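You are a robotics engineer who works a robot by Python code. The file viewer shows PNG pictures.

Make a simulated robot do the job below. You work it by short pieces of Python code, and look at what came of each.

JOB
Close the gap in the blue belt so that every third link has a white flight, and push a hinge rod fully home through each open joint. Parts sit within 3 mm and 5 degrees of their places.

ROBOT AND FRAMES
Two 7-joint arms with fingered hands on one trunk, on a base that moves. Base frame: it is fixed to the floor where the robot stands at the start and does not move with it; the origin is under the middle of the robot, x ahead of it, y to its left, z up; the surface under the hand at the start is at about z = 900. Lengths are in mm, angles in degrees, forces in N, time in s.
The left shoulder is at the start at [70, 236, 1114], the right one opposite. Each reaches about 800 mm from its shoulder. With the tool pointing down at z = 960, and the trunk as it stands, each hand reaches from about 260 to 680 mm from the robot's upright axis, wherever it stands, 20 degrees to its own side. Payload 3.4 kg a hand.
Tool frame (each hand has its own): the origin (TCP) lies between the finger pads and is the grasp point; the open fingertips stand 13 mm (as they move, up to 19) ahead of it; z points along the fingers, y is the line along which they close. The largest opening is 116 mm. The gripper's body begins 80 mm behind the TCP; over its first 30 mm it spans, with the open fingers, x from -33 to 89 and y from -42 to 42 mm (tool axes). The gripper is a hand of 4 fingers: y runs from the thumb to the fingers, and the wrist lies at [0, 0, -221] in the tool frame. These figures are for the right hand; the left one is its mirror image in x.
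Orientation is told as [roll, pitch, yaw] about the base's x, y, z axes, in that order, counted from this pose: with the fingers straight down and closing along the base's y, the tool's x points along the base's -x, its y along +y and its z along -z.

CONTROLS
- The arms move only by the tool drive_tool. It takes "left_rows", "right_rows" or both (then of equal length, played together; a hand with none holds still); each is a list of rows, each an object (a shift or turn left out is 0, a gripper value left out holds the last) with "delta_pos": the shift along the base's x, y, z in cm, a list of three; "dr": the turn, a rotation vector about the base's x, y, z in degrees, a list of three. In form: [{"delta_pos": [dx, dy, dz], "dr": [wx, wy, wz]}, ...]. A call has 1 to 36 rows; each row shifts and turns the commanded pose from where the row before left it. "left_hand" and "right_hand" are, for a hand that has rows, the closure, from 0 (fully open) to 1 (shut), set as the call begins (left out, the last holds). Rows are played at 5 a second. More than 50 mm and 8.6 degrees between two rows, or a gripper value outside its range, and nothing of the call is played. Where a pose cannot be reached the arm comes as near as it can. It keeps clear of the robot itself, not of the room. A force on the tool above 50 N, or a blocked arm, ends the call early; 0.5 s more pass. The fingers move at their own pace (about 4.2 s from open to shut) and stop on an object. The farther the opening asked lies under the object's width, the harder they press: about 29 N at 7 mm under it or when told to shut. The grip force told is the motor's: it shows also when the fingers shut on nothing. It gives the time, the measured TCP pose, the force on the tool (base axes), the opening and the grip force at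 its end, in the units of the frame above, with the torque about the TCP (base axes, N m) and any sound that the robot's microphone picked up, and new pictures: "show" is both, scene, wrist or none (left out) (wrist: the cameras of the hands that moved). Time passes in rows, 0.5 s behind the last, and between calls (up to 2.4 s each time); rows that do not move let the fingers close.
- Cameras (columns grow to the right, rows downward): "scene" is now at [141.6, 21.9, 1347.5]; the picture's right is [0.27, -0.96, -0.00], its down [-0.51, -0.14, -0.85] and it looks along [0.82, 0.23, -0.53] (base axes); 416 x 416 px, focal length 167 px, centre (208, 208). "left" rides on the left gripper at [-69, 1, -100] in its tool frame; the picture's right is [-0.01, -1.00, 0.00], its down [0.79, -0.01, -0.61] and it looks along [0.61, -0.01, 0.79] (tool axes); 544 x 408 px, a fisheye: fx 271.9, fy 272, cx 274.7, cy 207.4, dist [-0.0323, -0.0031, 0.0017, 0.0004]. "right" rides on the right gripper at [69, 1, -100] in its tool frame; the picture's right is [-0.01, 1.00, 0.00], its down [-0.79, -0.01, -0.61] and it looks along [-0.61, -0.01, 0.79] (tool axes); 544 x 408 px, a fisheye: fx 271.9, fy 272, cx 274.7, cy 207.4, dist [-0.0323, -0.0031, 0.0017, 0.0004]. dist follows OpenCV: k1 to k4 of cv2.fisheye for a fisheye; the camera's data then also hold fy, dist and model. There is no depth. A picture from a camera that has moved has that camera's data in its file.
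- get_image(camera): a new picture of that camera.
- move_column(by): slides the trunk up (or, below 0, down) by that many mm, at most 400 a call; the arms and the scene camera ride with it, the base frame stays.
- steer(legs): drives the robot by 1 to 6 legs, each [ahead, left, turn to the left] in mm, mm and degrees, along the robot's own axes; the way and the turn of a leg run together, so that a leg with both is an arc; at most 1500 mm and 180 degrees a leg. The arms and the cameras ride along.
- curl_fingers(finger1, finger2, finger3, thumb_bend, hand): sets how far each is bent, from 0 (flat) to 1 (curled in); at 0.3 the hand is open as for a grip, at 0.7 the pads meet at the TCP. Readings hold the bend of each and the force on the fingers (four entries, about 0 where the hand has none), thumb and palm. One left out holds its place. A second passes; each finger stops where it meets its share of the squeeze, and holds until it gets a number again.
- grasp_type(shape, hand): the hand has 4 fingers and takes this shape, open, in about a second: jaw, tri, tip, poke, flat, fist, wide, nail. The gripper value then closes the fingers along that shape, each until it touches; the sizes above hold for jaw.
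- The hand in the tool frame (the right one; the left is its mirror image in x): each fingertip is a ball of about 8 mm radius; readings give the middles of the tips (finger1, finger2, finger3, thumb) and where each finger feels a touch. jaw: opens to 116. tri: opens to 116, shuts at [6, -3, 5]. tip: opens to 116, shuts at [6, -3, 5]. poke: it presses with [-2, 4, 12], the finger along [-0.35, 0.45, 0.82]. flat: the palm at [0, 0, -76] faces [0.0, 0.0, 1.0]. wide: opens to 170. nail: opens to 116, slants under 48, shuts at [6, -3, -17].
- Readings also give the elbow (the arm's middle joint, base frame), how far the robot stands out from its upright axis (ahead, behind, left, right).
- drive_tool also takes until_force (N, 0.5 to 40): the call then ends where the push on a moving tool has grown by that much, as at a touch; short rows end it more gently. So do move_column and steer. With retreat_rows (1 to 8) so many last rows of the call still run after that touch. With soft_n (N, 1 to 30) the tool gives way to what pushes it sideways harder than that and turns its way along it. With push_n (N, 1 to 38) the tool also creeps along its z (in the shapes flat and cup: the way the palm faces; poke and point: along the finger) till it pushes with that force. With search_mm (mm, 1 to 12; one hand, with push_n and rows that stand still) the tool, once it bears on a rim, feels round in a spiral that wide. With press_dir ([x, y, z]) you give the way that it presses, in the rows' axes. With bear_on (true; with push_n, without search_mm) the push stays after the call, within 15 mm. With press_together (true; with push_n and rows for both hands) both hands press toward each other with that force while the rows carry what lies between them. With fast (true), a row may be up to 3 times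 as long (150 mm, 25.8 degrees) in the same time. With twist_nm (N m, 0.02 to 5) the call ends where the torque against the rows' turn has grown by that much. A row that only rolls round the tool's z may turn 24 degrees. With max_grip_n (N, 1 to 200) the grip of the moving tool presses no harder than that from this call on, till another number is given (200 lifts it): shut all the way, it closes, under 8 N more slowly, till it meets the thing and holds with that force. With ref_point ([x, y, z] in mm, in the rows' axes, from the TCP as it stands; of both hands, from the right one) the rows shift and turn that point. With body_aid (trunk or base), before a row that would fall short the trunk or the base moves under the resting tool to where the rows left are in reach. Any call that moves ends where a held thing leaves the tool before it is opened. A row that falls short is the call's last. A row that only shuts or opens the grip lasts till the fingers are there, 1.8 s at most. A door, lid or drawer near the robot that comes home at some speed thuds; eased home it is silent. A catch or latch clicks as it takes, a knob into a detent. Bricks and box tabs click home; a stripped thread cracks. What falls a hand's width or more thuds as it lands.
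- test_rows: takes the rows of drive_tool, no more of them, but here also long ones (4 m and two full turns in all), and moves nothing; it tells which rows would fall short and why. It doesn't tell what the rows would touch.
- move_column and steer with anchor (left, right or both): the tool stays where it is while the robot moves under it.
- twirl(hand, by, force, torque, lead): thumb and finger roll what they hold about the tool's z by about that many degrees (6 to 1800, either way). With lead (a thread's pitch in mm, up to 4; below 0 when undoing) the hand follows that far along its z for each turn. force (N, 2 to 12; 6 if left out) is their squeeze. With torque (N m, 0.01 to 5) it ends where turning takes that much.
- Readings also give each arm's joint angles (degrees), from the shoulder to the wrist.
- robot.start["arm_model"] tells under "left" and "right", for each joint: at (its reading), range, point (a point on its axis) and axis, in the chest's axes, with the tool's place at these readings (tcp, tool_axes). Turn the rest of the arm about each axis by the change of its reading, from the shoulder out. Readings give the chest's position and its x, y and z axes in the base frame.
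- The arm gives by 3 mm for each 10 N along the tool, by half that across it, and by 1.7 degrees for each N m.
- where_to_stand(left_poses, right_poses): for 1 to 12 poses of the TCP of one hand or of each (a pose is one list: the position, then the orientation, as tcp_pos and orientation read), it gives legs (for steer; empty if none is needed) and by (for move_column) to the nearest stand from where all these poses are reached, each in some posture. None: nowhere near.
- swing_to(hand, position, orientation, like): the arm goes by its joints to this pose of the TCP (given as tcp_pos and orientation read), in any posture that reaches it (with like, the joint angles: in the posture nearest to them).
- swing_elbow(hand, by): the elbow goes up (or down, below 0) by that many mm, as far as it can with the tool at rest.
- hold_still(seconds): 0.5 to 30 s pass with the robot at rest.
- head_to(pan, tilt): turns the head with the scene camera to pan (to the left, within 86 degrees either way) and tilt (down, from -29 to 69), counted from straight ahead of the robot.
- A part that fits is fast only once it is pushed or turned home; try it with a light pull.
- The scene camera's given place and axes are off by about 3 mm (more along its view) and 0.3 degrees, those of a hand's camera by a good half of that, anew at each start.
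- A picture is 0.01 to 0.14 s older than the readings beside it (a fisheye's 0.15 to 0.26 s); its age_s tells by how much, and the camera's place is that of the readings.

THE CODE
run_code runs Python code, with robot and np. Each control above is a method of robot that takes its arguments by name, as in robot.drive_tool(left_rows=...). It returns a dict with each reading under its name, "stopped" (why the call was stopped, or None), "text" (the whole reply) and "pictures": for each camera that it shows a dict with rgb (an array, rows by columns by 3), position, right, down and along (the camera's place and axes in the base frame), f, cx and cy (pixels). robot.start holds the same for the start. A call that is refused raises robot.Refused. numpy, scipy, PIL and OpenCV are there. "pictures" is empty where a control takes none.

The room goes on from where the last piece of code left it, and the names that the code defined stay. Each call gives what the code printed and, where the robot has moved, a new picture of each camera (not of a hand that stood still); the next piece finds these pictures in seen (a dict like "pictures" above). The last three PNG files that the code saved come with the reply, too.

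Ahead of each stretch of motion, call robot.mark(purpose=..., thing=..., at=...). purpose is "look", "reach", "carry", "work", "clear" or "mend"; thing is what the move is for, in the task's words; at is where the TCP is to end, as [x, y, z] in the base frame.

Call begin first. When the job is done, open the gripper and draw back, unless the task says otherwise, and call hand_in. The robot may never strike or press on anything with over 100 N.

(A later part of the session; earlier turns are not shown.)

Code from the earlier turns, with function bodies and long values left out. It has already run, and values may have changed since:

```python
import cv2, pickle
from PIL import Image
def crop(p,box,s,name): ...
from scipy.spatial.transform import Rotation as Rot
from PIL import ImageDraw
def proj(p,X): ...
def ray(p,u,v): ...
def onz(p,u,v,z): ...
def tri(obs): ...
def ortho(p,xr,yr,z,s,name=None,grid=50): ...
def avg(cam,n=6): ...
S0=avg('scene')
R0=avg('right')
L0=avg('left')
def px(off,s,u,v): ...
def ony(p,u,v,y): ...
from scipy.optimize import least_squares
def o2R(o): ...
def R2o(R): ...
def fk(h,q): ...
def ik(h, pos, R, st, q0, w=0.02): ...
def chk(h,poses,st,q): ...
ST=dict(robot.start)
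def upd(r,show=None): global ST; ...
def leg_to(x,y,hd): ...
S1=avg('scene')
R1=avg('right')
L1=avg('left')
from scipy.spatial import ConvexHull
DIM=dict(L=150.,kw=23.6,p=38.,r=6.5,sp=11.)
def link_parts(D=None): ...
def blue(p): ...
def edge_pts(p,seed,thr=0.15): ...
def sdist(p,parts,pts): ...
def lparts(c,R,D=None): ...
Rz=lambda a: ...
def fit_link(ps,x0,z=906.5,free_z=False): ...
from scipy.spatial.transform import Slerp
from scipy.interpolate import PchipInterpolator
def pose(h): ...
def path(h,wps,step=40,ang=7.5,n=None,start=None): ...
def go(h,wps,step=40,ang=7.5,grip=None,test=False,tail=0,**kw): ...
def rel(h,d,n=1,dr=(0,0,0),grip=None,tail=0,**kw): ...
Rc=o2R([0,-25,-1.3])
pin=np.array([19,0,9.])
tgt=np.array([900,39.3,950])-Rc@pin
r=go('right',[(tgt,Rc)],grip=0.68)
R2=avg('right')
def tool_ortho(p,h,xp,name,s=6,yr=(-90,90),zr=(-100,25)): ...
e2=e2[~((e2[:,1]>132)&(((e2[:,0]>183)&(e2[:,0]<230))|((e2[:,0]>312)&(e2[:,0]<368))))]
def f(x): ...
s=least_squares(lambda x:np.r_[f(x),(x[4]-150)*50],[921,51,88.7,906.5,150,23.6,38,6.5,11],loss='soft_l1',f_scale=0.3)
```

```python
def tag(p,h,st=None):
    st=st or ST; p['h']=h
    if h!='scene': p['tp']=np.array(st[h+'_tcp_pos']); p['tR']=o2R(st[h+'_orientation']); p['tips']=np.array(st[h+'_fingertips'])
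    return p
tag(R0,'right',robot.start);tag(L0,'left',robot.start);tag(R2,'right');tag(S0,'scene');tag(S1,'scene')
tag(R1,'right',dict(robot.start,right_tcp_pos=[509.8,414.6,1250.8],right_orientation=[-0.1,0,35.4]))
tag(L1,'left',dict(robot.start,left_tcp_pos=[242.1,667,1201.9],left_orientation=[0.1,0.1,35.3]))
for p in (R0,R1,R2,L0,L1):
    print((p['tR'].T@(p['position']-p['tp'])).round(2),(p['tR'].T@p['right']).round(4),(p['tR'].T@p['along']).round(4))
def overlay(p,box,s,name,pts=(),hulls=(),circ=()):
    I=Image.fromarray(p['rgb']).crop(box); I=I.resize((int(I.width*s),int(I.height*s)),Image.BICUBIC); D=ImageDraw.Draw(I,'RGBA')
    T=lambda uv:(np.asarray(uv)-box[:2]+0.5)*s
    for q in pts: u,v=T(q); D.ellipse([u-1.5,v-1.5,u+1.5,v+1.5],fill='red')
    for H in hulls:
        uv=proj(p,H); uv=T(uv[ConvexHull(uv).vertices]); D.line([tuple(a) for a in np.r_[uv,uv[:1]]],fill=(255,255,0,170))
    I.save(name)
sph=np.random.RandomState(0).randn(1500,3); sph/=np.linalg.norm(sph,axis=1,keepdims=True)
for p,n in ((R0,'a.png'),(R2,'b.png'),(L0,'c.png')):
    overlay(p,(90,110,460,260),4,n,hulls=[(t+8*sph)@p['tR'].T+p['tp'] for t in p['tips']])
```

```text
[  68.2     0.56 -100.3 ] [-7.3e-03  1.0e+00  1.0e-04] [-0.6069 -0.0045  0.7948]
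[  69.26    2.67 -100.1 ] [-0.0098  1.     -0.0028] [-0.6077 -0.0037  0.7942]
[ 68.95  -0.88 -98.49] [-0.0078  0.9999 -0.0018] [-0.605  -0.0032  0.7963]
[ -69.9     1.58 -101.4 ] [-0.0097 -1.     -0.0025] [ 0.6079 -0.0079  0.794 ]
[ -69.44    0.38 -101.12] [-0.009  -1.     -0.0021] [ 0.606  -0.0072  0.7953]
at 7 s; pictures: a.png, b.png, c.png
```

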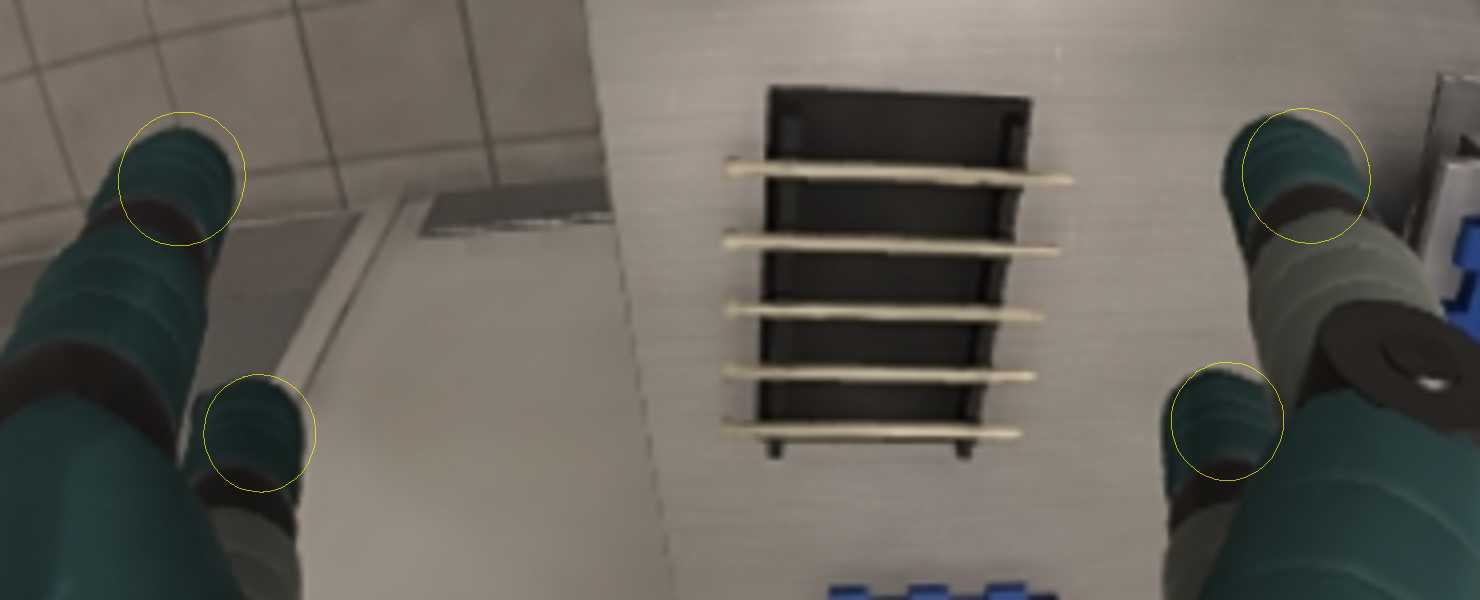

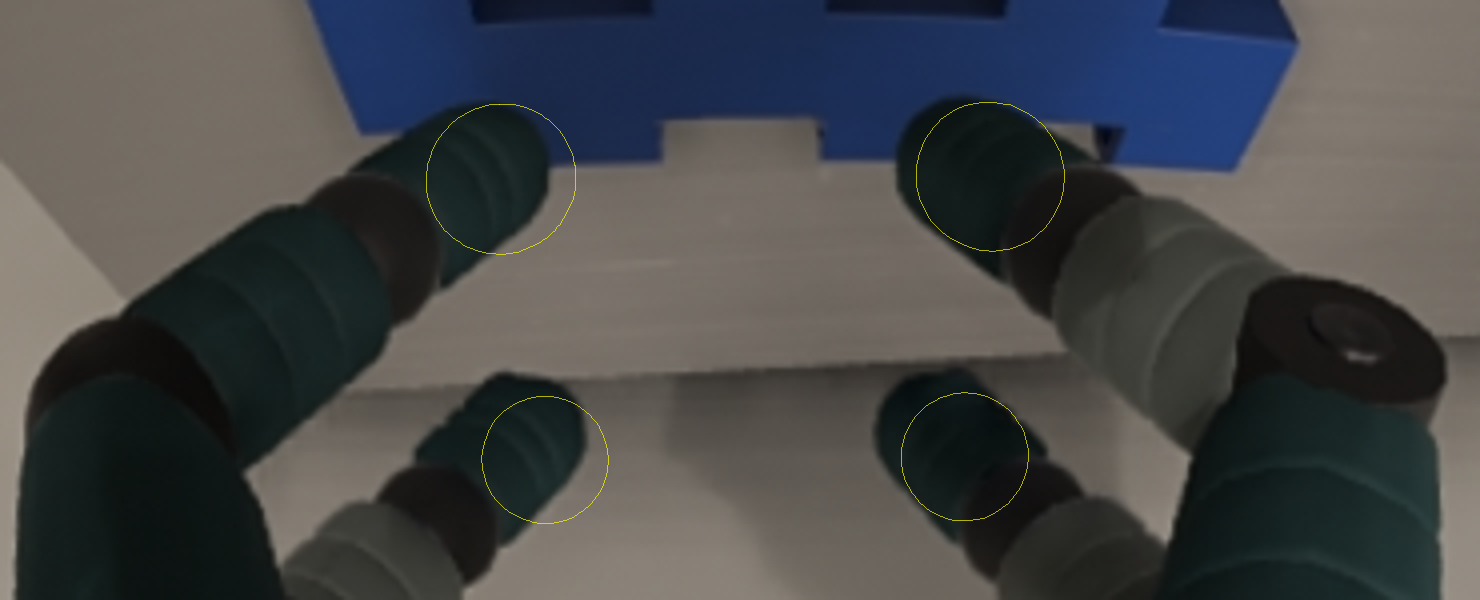

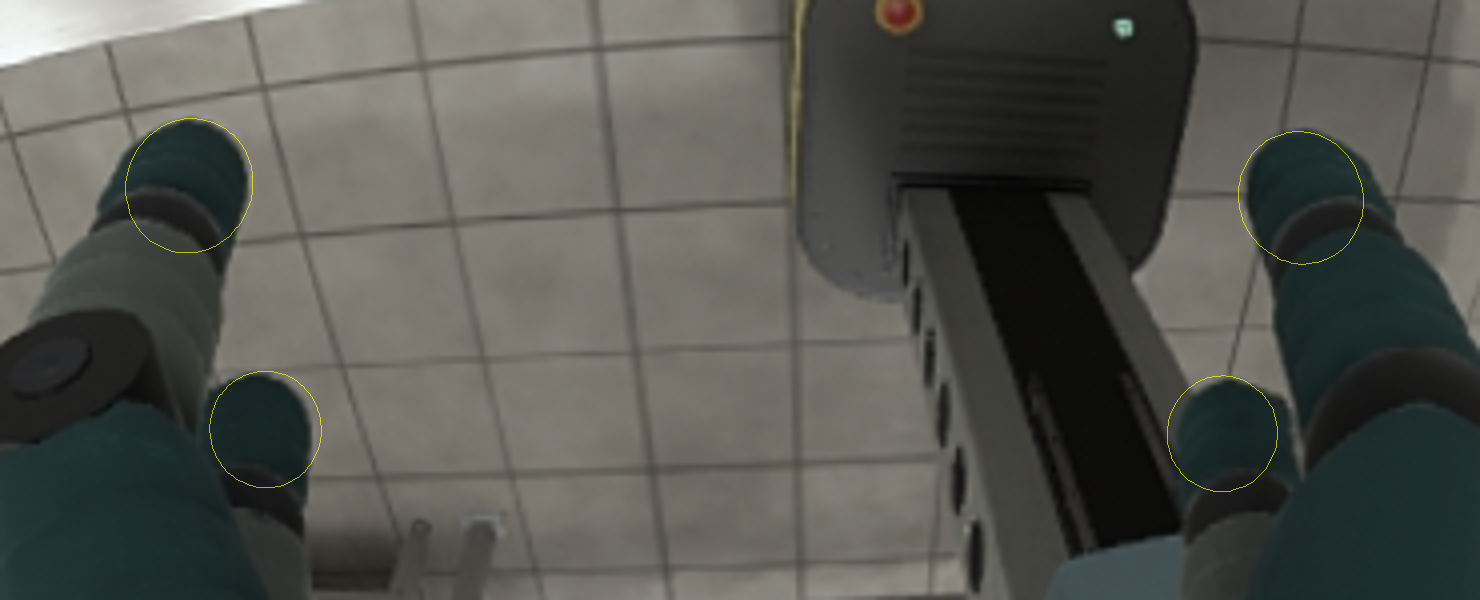

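```python
for i in range(3):
    g=robot.get_image(camera='right'); print(g['pictures']['right']['position'],g['pictures']['right']['along'])
print([k for k in g],seen['right']['position'])
r=upd(robot.hold_still(seconds=0.5),['right','left']); print(r['right_fingertips'],r['right_joint angles'],r['chest position'],r['robot x, y, heading'])
for h in ('right','left'):
    p=tag(robot.get_image(camera=h)['pictures'][h],h); print(p['position'],(p['tR'].T@(p['position']-p['tp'])).round(2))
```

```text
[ 806.8   40.8 1028.3] [ 0.8837 -0.0236 -0.4676]
[ 806.8   40.8 1028.3] [ 0.8837 -0.0236 -0.4676]
[ 806.8   40.8 1028.3] [ 0.8837 -0.0236 -0.4676]
['stopped', 'text', 'taken', 'pictures'] [ 806.8   40.8 1028.3]
right t 8.0 pos [911.1, 39.5, 968.4] ori [0.3, -25.0, -1.6] F [0.4, 0.4, 0.8] M [0.02, -0.01, -0.02] w 37.4 g 0.0
left t 8.0 pos [241.9, 667.2, 1201.9] ori [0.1, 0.1, 35.3] F [-0.6, -0.2, 0.1] M [-0.01, 0.0, -0.01] w 115.8 g 0.1
   left_mean force : [0.32, 0.71, 0.19]
   right_mean force : [-0.22, -0.07, 0.15]
[[19.3, 25.5, 4.4], [-18.5, 26.6, 2.8], [-19.3, -26.0, 3.8], [19.8, -26.4, 3.6]] [114.3, 61.9, -121.2, 52.5, 94.0, -66.7, -63.4] [83.7, 203.5, 1113.3] [80.5, 200.4, 35.2]
[ 806.8   40.5 1028. ] [ 69.33  -1.4  -98.1 ]
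[ 298.6  707.3 1303. ] [ -69.27    0.14 -101.22]
at 8 s; pictures: scene
```

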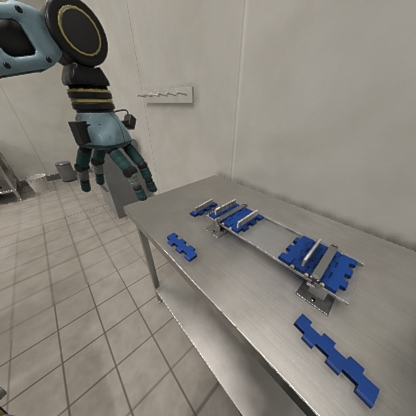

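```python
DIM.update(L=150.,kw=23.65,p=38.2,r=6.9,sp=11.2)
def ortn(r,a):
    a=np.array(a)/np.linalg.norm(a); r=np.array(r,float); r-=a*(r@a); r/=np.linalg.norm(r); return r,np.cross(a,r),a
MOUNT={'right':(np.array([69,2,-99.6]),*ortn([-0.0083,1,-0.0015],[-0.6065,-0.0038,0.795])),
       'left':(np.array([-69.7,1.6,-101.]),*ortn([-0.0094,-1,-0.0023],[0.607,-0.0075,0.7946]))}
def cam_tool(p):
    # tool pose that goes with the picture's own camera pose
    m=MOUNT[p['h']]; R=np.array(ortn(p['right'],p['along'])).T@np.array(m[1:]); return p['position']-R@m[0],R
def snap(h,n=3): return tag(avg(h,n),h)
tp,tR=cam_tool(R2)
pin=np.array([19,0,4.])
kn=np.array([922.95,50.68,905.8])+Rz(88.78)@[-12.63,20.5,1.5]
d=kn-(tp+tR@pin); print(d)
r=rel('right',[d[0],d[1],d[2]+19],n=3,grip=0.735,tail=1)
R3=snap('right'); tp,tR=cam_tool(R3); print(tp,R2o(tR),r['right_fingertips'])
x,e=fit_link([R3],(922,51,88.7),free_z=True); print(x,e)
kn=np.array([x[0],x[1],x[3]])+Rz(x[2])@[-12.63,20.5,1.5]; print(kn-(tp+tR@pin))
overlay(R3,(120,70,440,240),4.5,'a.png',hulls=lparts(np.array([x[0],x[1],x[3]]),Rz(x[2]))[6:]+[(t+8*sph)@tR.T+tp for t in R3['tips']])
```

```text
[  6.63031412   1.59341348 -47.8960113 ]
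right t 9.8 pos [919.0, 41.0, 936.0] ori [0.3, -25.0, -1.6] F [0.2, 0.9, 0.4] M [0.02, -0.02, -0.01] w 30.2 g 0.1
   right joints allow a turn about the tool's z of : [230.0, -100.0]
[918.55883834  37.47568186 936.71624597] [  0.21262597 -25.01639735  -1.6397996 ] [[18.6, 23.6, 5.8], [-18.7, 22.3, 4.8], [-19.5, -23.2, 4.8], [19.5, -22.8, 5.3]]
[923.02  49.58  88.92 904.76] 0.13
[ -0.75398498  -0.59617652 -18.79684897]
at 10 s; pictures: scene, right, a.png
```

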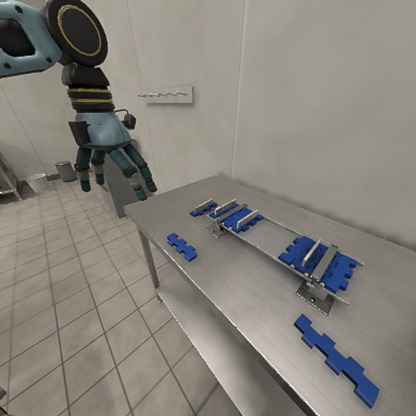

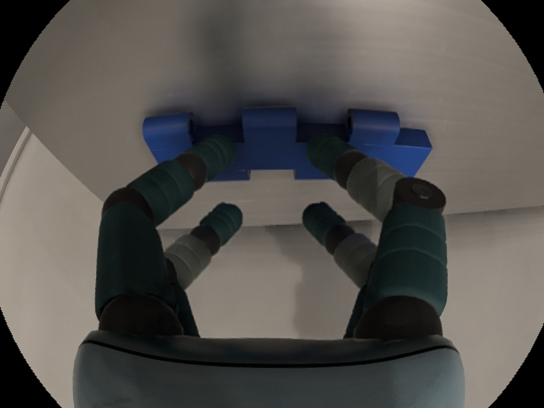

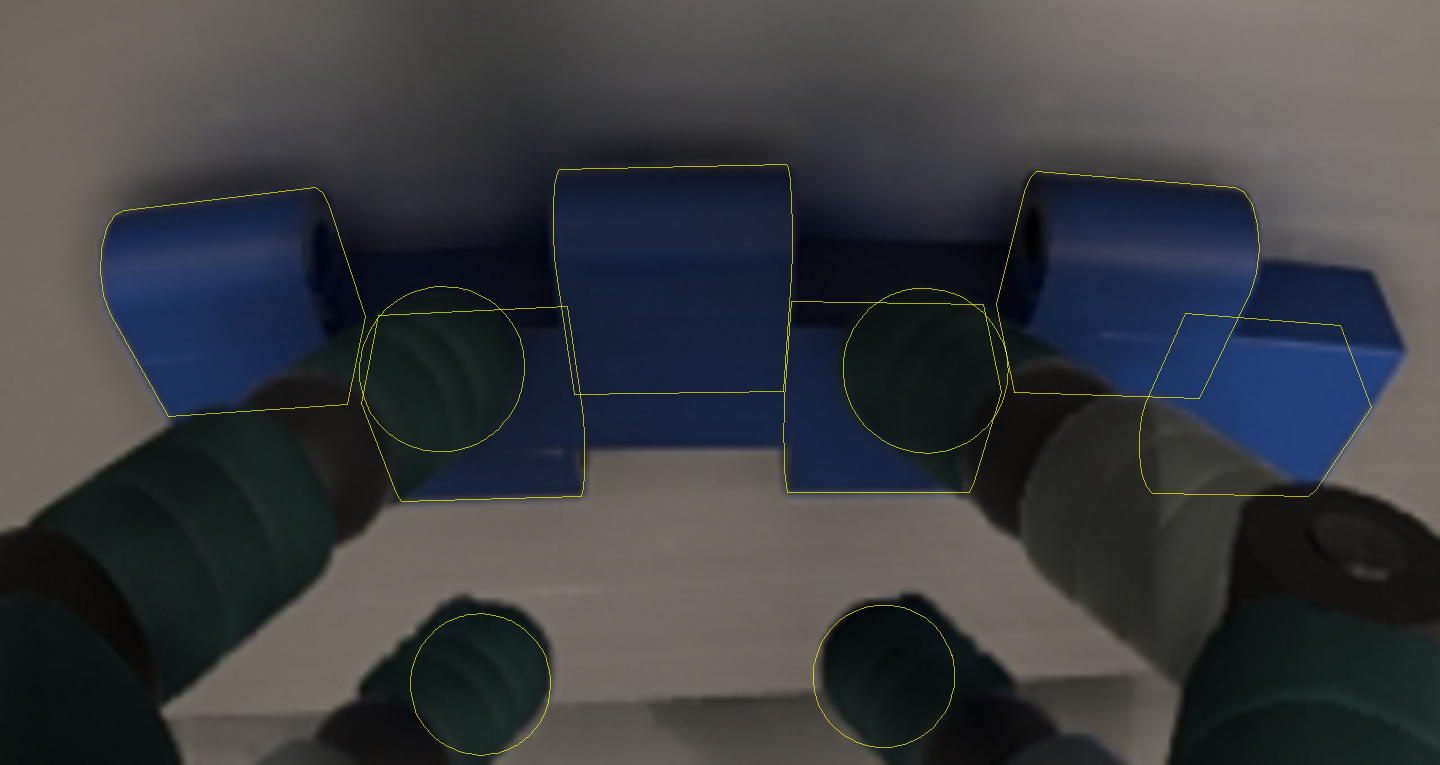

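```python
rows=[dict(delta_pos=[-0.13,-0.06,-0.5]),dict(delta_pos=[0,0,-0.5]),dict(delta_pos=[0,0,-0.4])]+[dict(delta_pos=[0,0,-0.1])]*7
r=upd(robot.drive_tool(right_rows=rows,until_force=2.5),['right']); print(r['right_finger forces'],r['right_fingertips'])
R4=snap('right'); tp,tR=cam_tool(R4); print(tp,R2o(tR))
x,e=fit_link([R4],(922,51,88.7),free_z=True); print(x,e)
pin=np.array([19,0,5.3]); print(Rz(x[2]).T@(tp+tR@pin-np.array([x[0],x[1],x[3]])))
overlay(R4,(110,90,450,250),4.4,'a.png')
```

```text
STOPPED: stopped in row 3 (right hand): the force on the tool changed by as much as was asked; the commanded pose now lies on the row's line, as far along as the tool got
right t 10.9 pos [917.2, 39.3, 931.5] ori [0.3, -25.1, -1.6] F [-0.3, -0.5, 0.6] M [-0.07, 0.0, -0.01] w 30.3 g 0.1
   right joints allow a turn about the tool's z of : [230.0, -100.0]
   stopped in row 3 (right hand) : the force on the tool changed by as much as was asked; the commanded pose now lies on the row's line, as far along as the tool got
[0.0, 0.0, 0.1, 0.0, 0.1, 0.0] [[18.6, 23.6, 5.8], [-18.7, 22.3, 4.8], [-19.5, -23.2, 4.8], [19.5, -22.8, 5.3]]
[918.85021359  39.89563044 932.79997857] [  0.29553882 -25.0086094   -1.70794187]
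[924.69  53.03  88.4  906.48] 0.19
[-13.23674939  20.44877082  13.48461344]
at 11 s; pictures: scene, right, a.png
```

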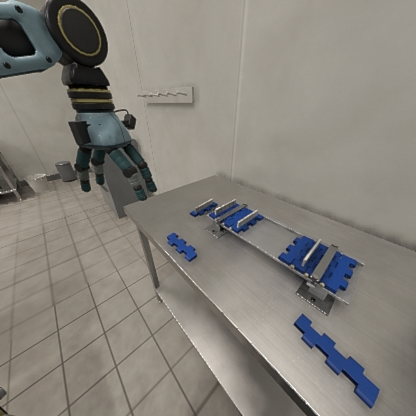

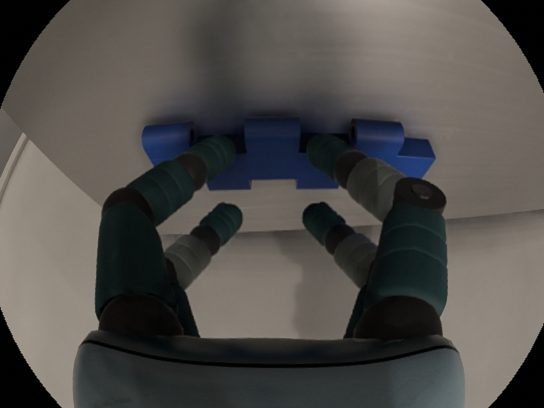

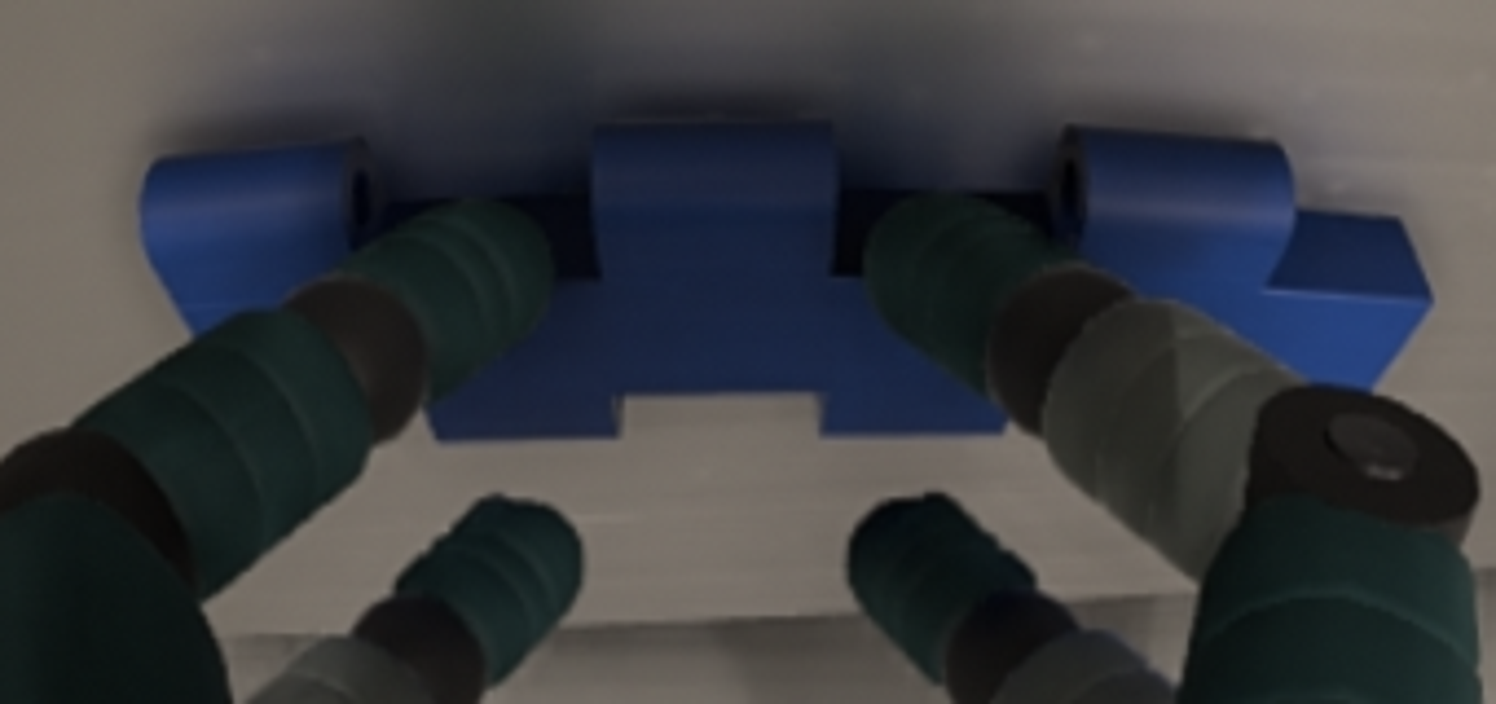

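```python
def upd(r,show=None):
    ST.update({k:v for k,v in r.items() if k!='pictures'})
    if r.get('stopped'): print('STOPPED:',r['stopped'])
    for h in (show or []):
        print(h,'t',r.get('time_s'),'pos',r[h+'_tcp_pos'],'ori',r[h+'_orientation'],'F',r[h+'_force'],'M',r[h+'_moment'],'w',r[h+'_gripper_width'],'g',r[h+'_grip_force'],'ff',r[h+'_finger forces'][:5])
    for k in r:
        if k not in robot.start and k!='pictures' and 'joints allow' not in k and not k.startswith('stopped'): print('  ',k,':',r[k])
    return r
r=rel('right',[0,0,-13],n=7,until_force=4,tail=2)
R5=snap('right'); tp,tR=cam_tool(R5); print(tp,R2o(tR),r['right_fingertips'])
x,e=fit_link([R5],(923,51,88.7),free_z=True); print(x,e)
print(Rz(x[2]).T@(tp+tR@pin-np.array([x[0],x[1],x[3]])))
overlay(R5,(110,90,450,250),4.4,'a.png')
```

```text
STOPPED: stopped in row 9 (right hand): the force on the tool changed by as much as was asked; the commanded pose now lies on the row's line, as far along as the tool got
right t 13.2 pos [918.0, 39.1, 922.5] ori [0.4, -25.0, -1.5] F [-0.1, 0.1, 0.4] M [-0.01, 0.02, 0.01] w 31.0 g 0.0 ff [0.1, 0.0, 0.1, 0.0, 0.6]
   left_mean force : [-0.06, -0.01, -0.41]
   right_mean force : [1.24, 0.13, 4.77]
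   right_touch : [None, None, None, [22.5, -25.6, 13.8]]
[917.36565931  36.32610312 922.42412621] [  0.24656356 -25.02118216  -1.64440052] [[18.5, 23.9, 4.4], [-18.7, 22.3, 4.8], [-19.5, -23.2, 4.8], [19.5, -22.0, 3.9]]
[923.41  50.34  88.83 905.44] 0.45
[-13.98759586  20.73147602   4.14545524]
at 13 s; pictures: scene, right, a.png
```

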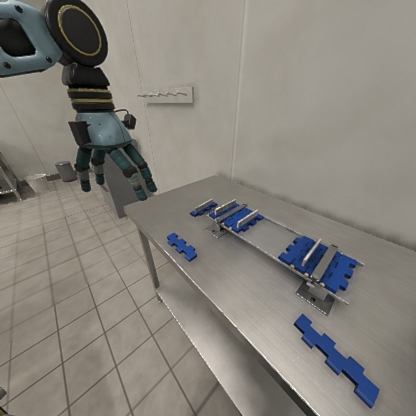

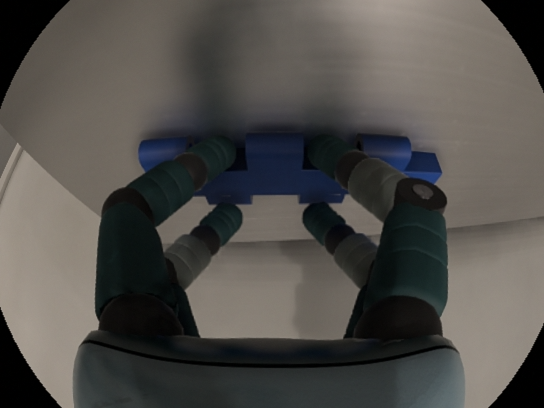

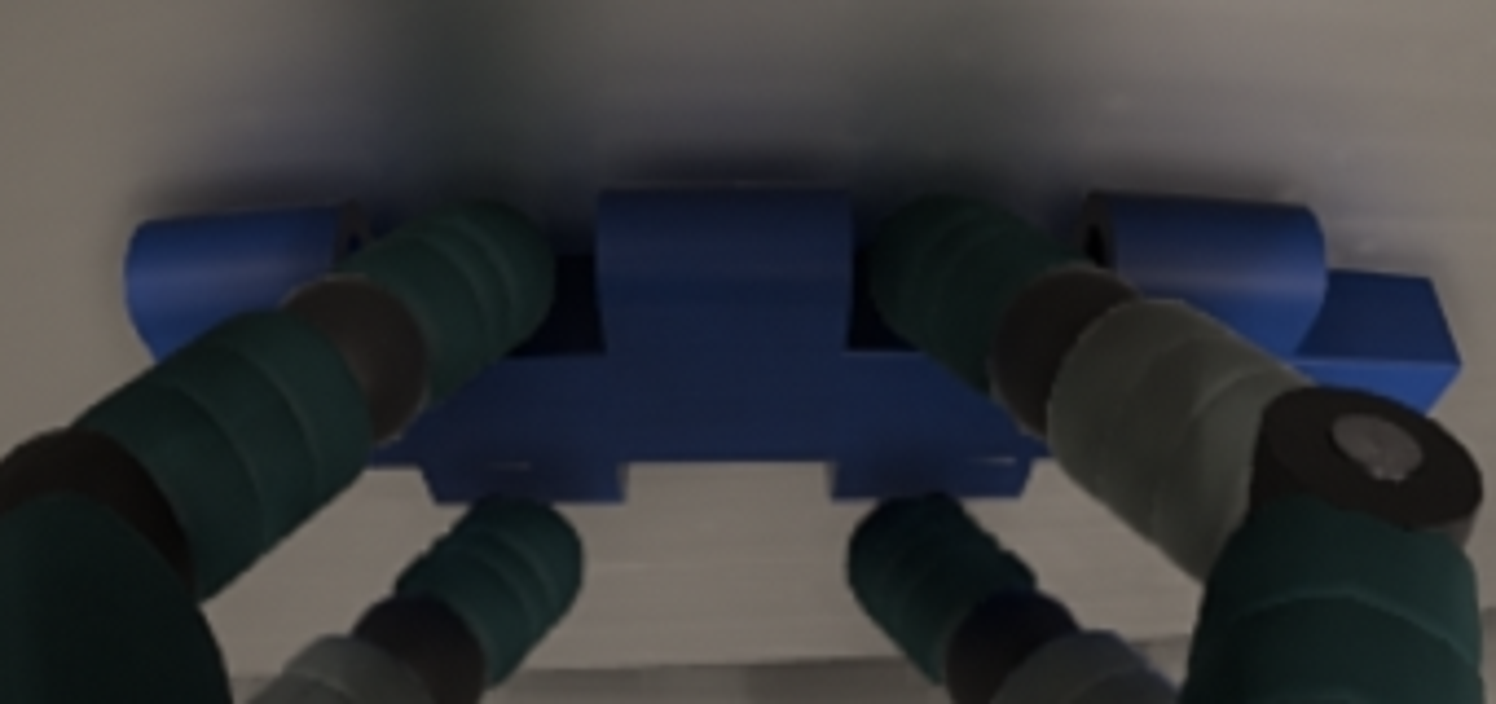

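```python
r=rel('right',[0,1.2,0],n=1,grip=0.88,tail=5,max_grip_n=25); print(r['right_fingertips'])
robot.mark(purpose='carry',thing='far plain blue link',at=[645,565,975])
r=rel('right',[0,0,24],n=3,tail=1); print(r['right_fingertips'])
R6=snap('right')
overlay(R6,(110,90,450,250),4.4,'a.png')
```

```text
right t 14.6 pos [918.6, 40.5, 922.1] ori [0.4, -25.0, -1.5] F [0.1, 0.2, -0.8] M [-0.04, 0.0, -0.02] w 18.4 g 18.6 ff [24.0, 0.0, 0.0, 0.1, 25.4]
   left_mean force : [-0.05, 0.29, -0.11]
   right_mean force : [-0.32, -0.14, 0.21]
   right_touch : [[18.2, 12.8, 4.1], None, None, [18.7, -12.3, 3.0]]
[[18.8, 17.2, 3.8], [-19.3, 4.8, 0.9], [-19.2, -5.0, 0.2], [19.3, -15.3, 2.3]]
right t 15.9 pos [917.3, 39.4, 945.4] ori [0.4, -25.0, -1.5] F [-0.1, -0.2, -0.6] M [0.01, 0.02, 0.01] w 16.3 g 11.1 ff [16.5, 0.1, 0.0, 0.1, 16.6]
   right_touch : [[19.3, 12.4, 3.9], None, None, [18.9, -12.1, 3.8]]
[[18.8, 17.2, 3.8], [-19.1, 6.5, 0.9], [-18.6, -6.0, 0.1], [19.7, -15.8, 3.4]]
at 16 s; pictures: scene, right, a.png
```

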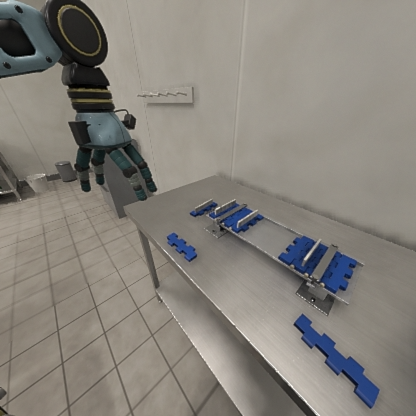

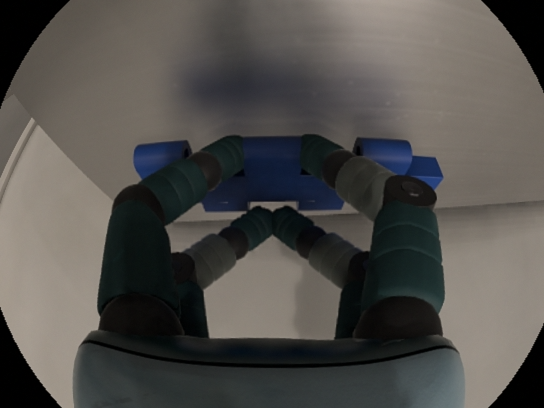

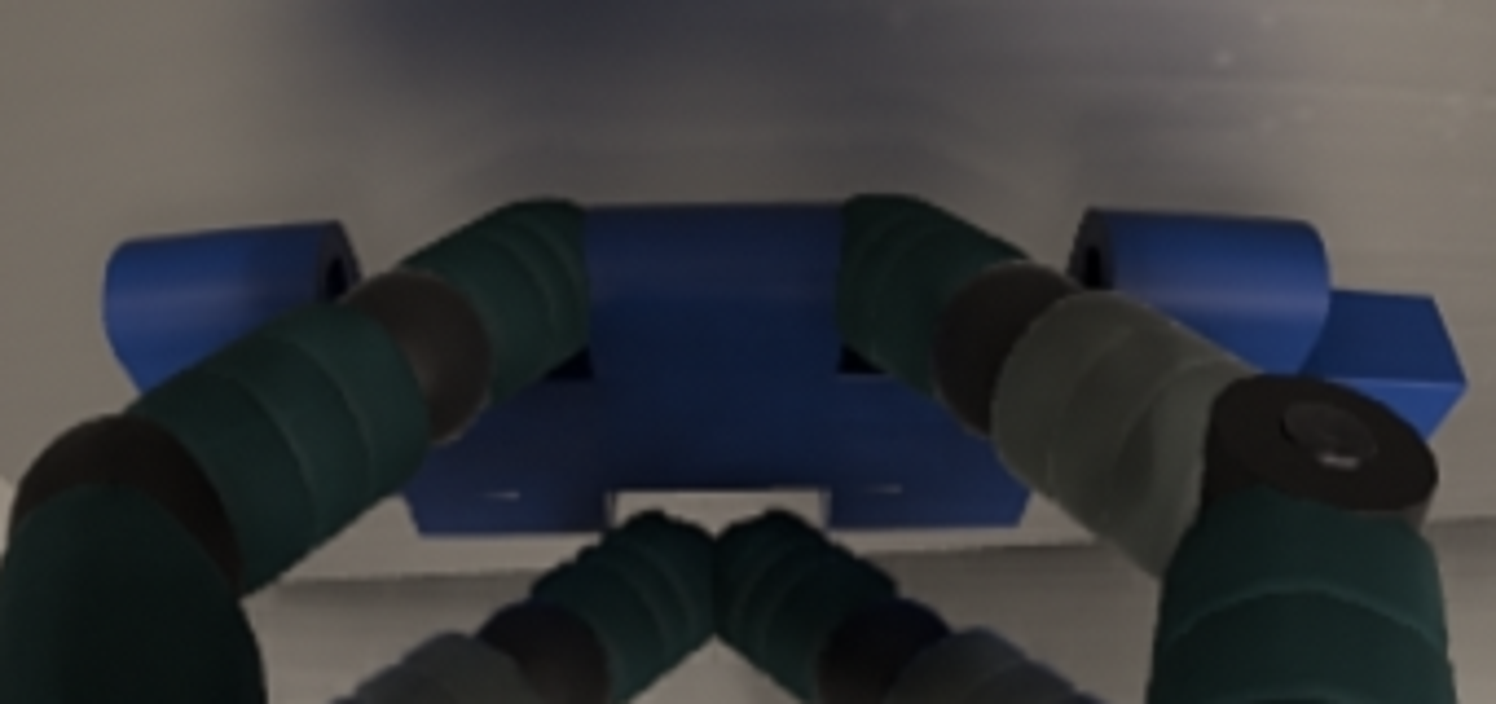

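```python
def ptool(p):
    m=MOUNT[p['h']]; return dict(p,position=m[0],right=m[1],down=m[2],along=m[3])
def fit_held(p,c0,Rr0,keep=None):
    q=ptool(p); E=edge_pts(q,proj(q,c0+np.outer([-60,-12,12,60],Rr0[:,0])))
    if keep is not None: E=E[abs(sdist(q,lparts(c0,Rr0),E))<keep]
    mk=lambda x:(c0+x[:3],Rot.from_rotvec(x[3:]/50).as_matrix()@Rr0)
    f=lambda x:sdist(q,lparts(*mk(x)),E)
    s=least_squares(f,np.zeros(6),loss='soft_l1',f_scale=0.5); s=least_squares(f,s.x,loss='cauchy',f_scale=0.4)
    return (*mk(s.x),float(np.median(abs(s.fun))),E)
tp,tR=cam_tool(R5)
c0=tR.T@(np.array([923.4,49.3,907])-tp); Rr0=tR.T@Rz(88.8)
hc,hR,e,E=fit_held(R6,c0,Rr0)
print(hc,e,Rot.from_matrix(tR@hR).as_euler('xyz',degrees=True),hR.T@([19,0,3.6]-hc))
overlay(ptool(R6),(110,90,450,250),4.4,'a.png',pts=E,hulls=lparts(hc,hR)[6:])
# flight link and fixture
ortho(S1,(480,760),(760,980),914,4,'b.png',grid=20)
crop(S1,(180,190,270,245),14,'c.png')
qR=np.array(ST['right_joint angles']); qL=np.array(ST['left_joint angles'])
RP=[('s4',(648,562,972),(0,-25,93.6)),('A',(465,238,923),(0,-25,-4)),('Afar',(503,262,923),(0,-25,-4)),('s3',(650,524,972),(0,-25,93.6)),('s1far',(628,490,972),(0,-25,93.6)),('B',(385,700,923),(0,-25,6.5))]
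LP=[('B',(395,728,923),(0,25,6.5)),('s3',(650,524,972),(0,25,-86.4)),('F',(600,860,935),(0,0,3)),('s2',(640,497,990),(0,0,3.6)),('F',(600,860,935),(0,0,-90)),('F',(600,860,935),(0,0,-177)),('s2',(640,497,990),(0,0,-176.4)),('s1',(628,466,972),(0,25,93.6))]
for st in [(90,470,3,1114),(60,470,0,1114),(90,420,-5,1114),(90,520,3,1114)]:
    print(st); chk('right',RP,st,qR); chk('left',LP,st,qL)
```

```text
[ 0.99986041 13.17027171 13.73792615] 0.180109499375547 [-1.51034557  0.36473806 88.28295363] [-13.24927237  20.51290939   1.97887825]
(90, 470, 3, 1114)
   right s4 err 0.0 [  98.    8.  -92.   56.  115.  -75. -134.] elbow [ 445.  248. 1152.]
   right A err 28.6 [100.  81. -96. 144.  73. -84. -19.] elbow [ 256.  -20. 1124.]
   right Afar err 0.0 [ 99.  75. -97. 143.  69. -83. -13.] elbow [ 284.   -9. 1127.]
   right s3 err 0.0 [  88.   14.  -75.   63.   99.  -83. -132.] elbow [ 446.  217. 1114.]
   right s1far err 0.0 [  87.   23.  -74.   76.   99.  -83. -128.] elbow [ 438.  172. 1107.]
   right B err 14.1 [ 94. -23. -90.  90.  70. -95.  18.] elbow [ 405.  387. 1132.]
   left B err 0.0 [-33. 139.  23. 119. 139. -75. 130.] elbow [ 275.  892. 1279.]
   left s3 err 167.1 [-66. 147.  75. 100.  97. -89.  63.] elbow [ 367.  851. 1207.]
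   left F err 0.0 [-66. 125.  62.  81. 105. -85. 112.] elbow [ 304.  931. 1174.]
   left s2 err 114.9 [-66. 147.  76.  96. 109. -75. 151.] elbow [ 366.  851. 1207.]
   left F err 0.0 [-66. 125.  62.  81. 105. -85.  19.] elbow [ 304.  931. 1174.]
   left F err 0.0 [-66. 125.  62.  81. 105. -85. -68.] elbow [ 304.  931. 1174.]
   left s2 err 114.9 [-66. 147.  76.  96. 109. -75. -29.] elbow [ 366.  851. 1207.]
   left s1 err 70.7 [ -66.  147.   69.   96.  124.  -54. -126.] elbow [ 367.  852. 1204.]
(60, 470, 0, 1114)
   right s4 err 0.1 [  97.  -10.  -92.   26.  117.  -81. -148.] elbow [ 393.  314. 1145.]
   right A err 0.0 [ 92.  76. -90. 142.  68. -82. -18.] elbow [ 222.  -21. 1119.]
   right Afar err 0.0 [ 92.  66. -90. 134.  68. -83. -17.] elbow [ 2.67e+02 -1.00e+00  1.12e+03]
   right s3 err 0.1 [  89.   -1.  -71.   39.   95.  -87. -144.] elbow [ 403.  268. 1120.]
   right s1far err 0.0 [  86.   12.  -70.   59.   95.  -87. -137.] elbow [ 403.  209. 1105.]
   right B err 18.5 [ 93. -23. -90.  86.  69. -92.  12.] elbow [ 370.  371. 1129.]
   left B err 0.0 [-34. 137.  22. 115. 138. -77. 129.] elbow [ 267.  888. 1272.]
   left s3 err 162.1 [-66. 147.  73.  96.  96. -89.  61.] elbow [ 356.  836. 1206.]
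   left F err 0.0 [-66. 126.  61.  74. 106. -85. 109.] elbow [ 301.  917. 1175.]
   left s2 err 110.7 [-66. 147.  75.  91. 109. -76. 149.] elbow [ 356.  836. 1207.]
   left F err 0.0 [-66. 126.  61.  74. 106. -85.  16.] elbow [ 301.  917. 1175.]
   left F err 0.0 [-66. 126.  61.  74. 106. -85. -71.] elbow [ 301.  917. 1175.]
   left s2 err 110.7 [-66. 147.  75.  91. 109. -76. -31.] elbow [ 356.  836. 1207.]
   left s1 err 67.1 [ -66.  147.   68.   90.  125.  -55. -129.] elbow [ 357.  837. 1203.]
(90, 420, -5, 1114)
   right s4 err 10.8 [  97.  -23.  -90.   21.  115.  -79. -146.] elbow [ 389.  295. 1143.]
   right A err 0.0 [ 87.  58. -85. 143.  66. -90.  -7.] elbow [ 289.  -48. 1108.]
   right Afar err 0.0 [ 87.  49. -85. 133.  66. -90.  -8.] elbow [ 322.  -23. 1107.]
   right s3 err 0.2 [  90.  -18.  -66.   25.   89.  -86. -145.] elbow [ 399.  272. 1128.]
   right s1far err 0.0 [  84.   -3.  -66.   53.   89.  -88. -134.] elbow [ 414.  198. 1101.]
   right B err 82.3 [ 94. -23. -90.  91.  69. -84.  12.] elbow [ 390.  294. 1133.]
   left B err 0.0 [ -9. 125.  -4. 125. 130. -80. 126.] elbow [ 252.  872. 1264.]
   left s3 err 83.1 [-66. 147.  71.  92.  98. -98.  62.] elbow [ 417.  759. 1205.]
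   left F err 0.0 [-66. 106.  67.  83.  96. -92. 106.] elbow [ 298.  900. 1144.]
   left s2 err 31.5 [-66. 147.  73.  86. 110. -85. 148.] elbow [ 417.  759. 1206.]
   left F err 0.0 [-66. 106.  68.  83.  96. -92.  13.] elbow [ 298.  900. 1144.]
   left F err 0.0 [-66. 106.  68.  83.  96. -92. -74.] elbow [ 298.  900. 1144.]
   left s2 err 31.4 [-66. 147.  73.  86. 110. -85. -32.] elbow [ 417.  759. 1206.]
   left s1 err 0.0 [ -66.  143.   67.   88.  125.  -63. -130.] elbow [ 411.  777. 1199.]
(90, 520, 3, 1114)
   right s4 err 0.0 [  98.   17.  -93.   66.  115.  -75. -134.] elbow [ 441.  251. 1153.]
   right A err 24.1 [102.  95. -98. 144.  74. -80. -33.] elbow [ 190.   17. 1111.]
   right Afar err 0.0 [101.  87. -99. 143.  70. -80. -25.] elbow [ 229.   23. 1119.]
   right s3 err 0.0 [  89.   23.  -77.   70.  102.  -83. -134.] elbow [ 439.  224. 1116.]
   right s1far err 0.0 [  88.   32.  -77.   81.  103.  -83. -132.] elbow [ 425.  183. 1112.]
   right B err 0.0 [  80.  -18.  -84.  100.   58. -109.   17.] elbow [ 414.  415. 1073.]
   left B err 0.0 [-36. 147.  29. 119. 145. -70. 134.] elbow [ 299.  910. 1290.]
   left s3 err 200.9 [-66. 147.  76. 103.  98. -86.  66.] elbow [ 366.  901. 1207.]
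   left F err 0.0 [-66. 129.  63.  85. 105. -84. 119.] elbow [ 317.  970. 1180.]
   left s2 err 147.9 [-66. 147.  77. 100. 108. -71. 155.] elbow [ 366.  901. 1208.]
   left F err 0.0 [-66. 129.  63.  85. 105. -84.  26.] elbow [ 317.  970. 1180.]
   left F err 0.0 [-66. 129.  63.  85. 105. -84. -61.] elbow [ 317.  970. 1180.]
   left s2 err 147.9 [-66. 147.  77. 100. 108. -71. -25.] elbow [ 366.  901. 1208.]
   left s1 err 104.2 [ -66.  147.   70.  100.  121.  -49. -121.] elbow [ 367.  902. 1205.]
at 16 s; pictures: a.png, b.png, c.png
```

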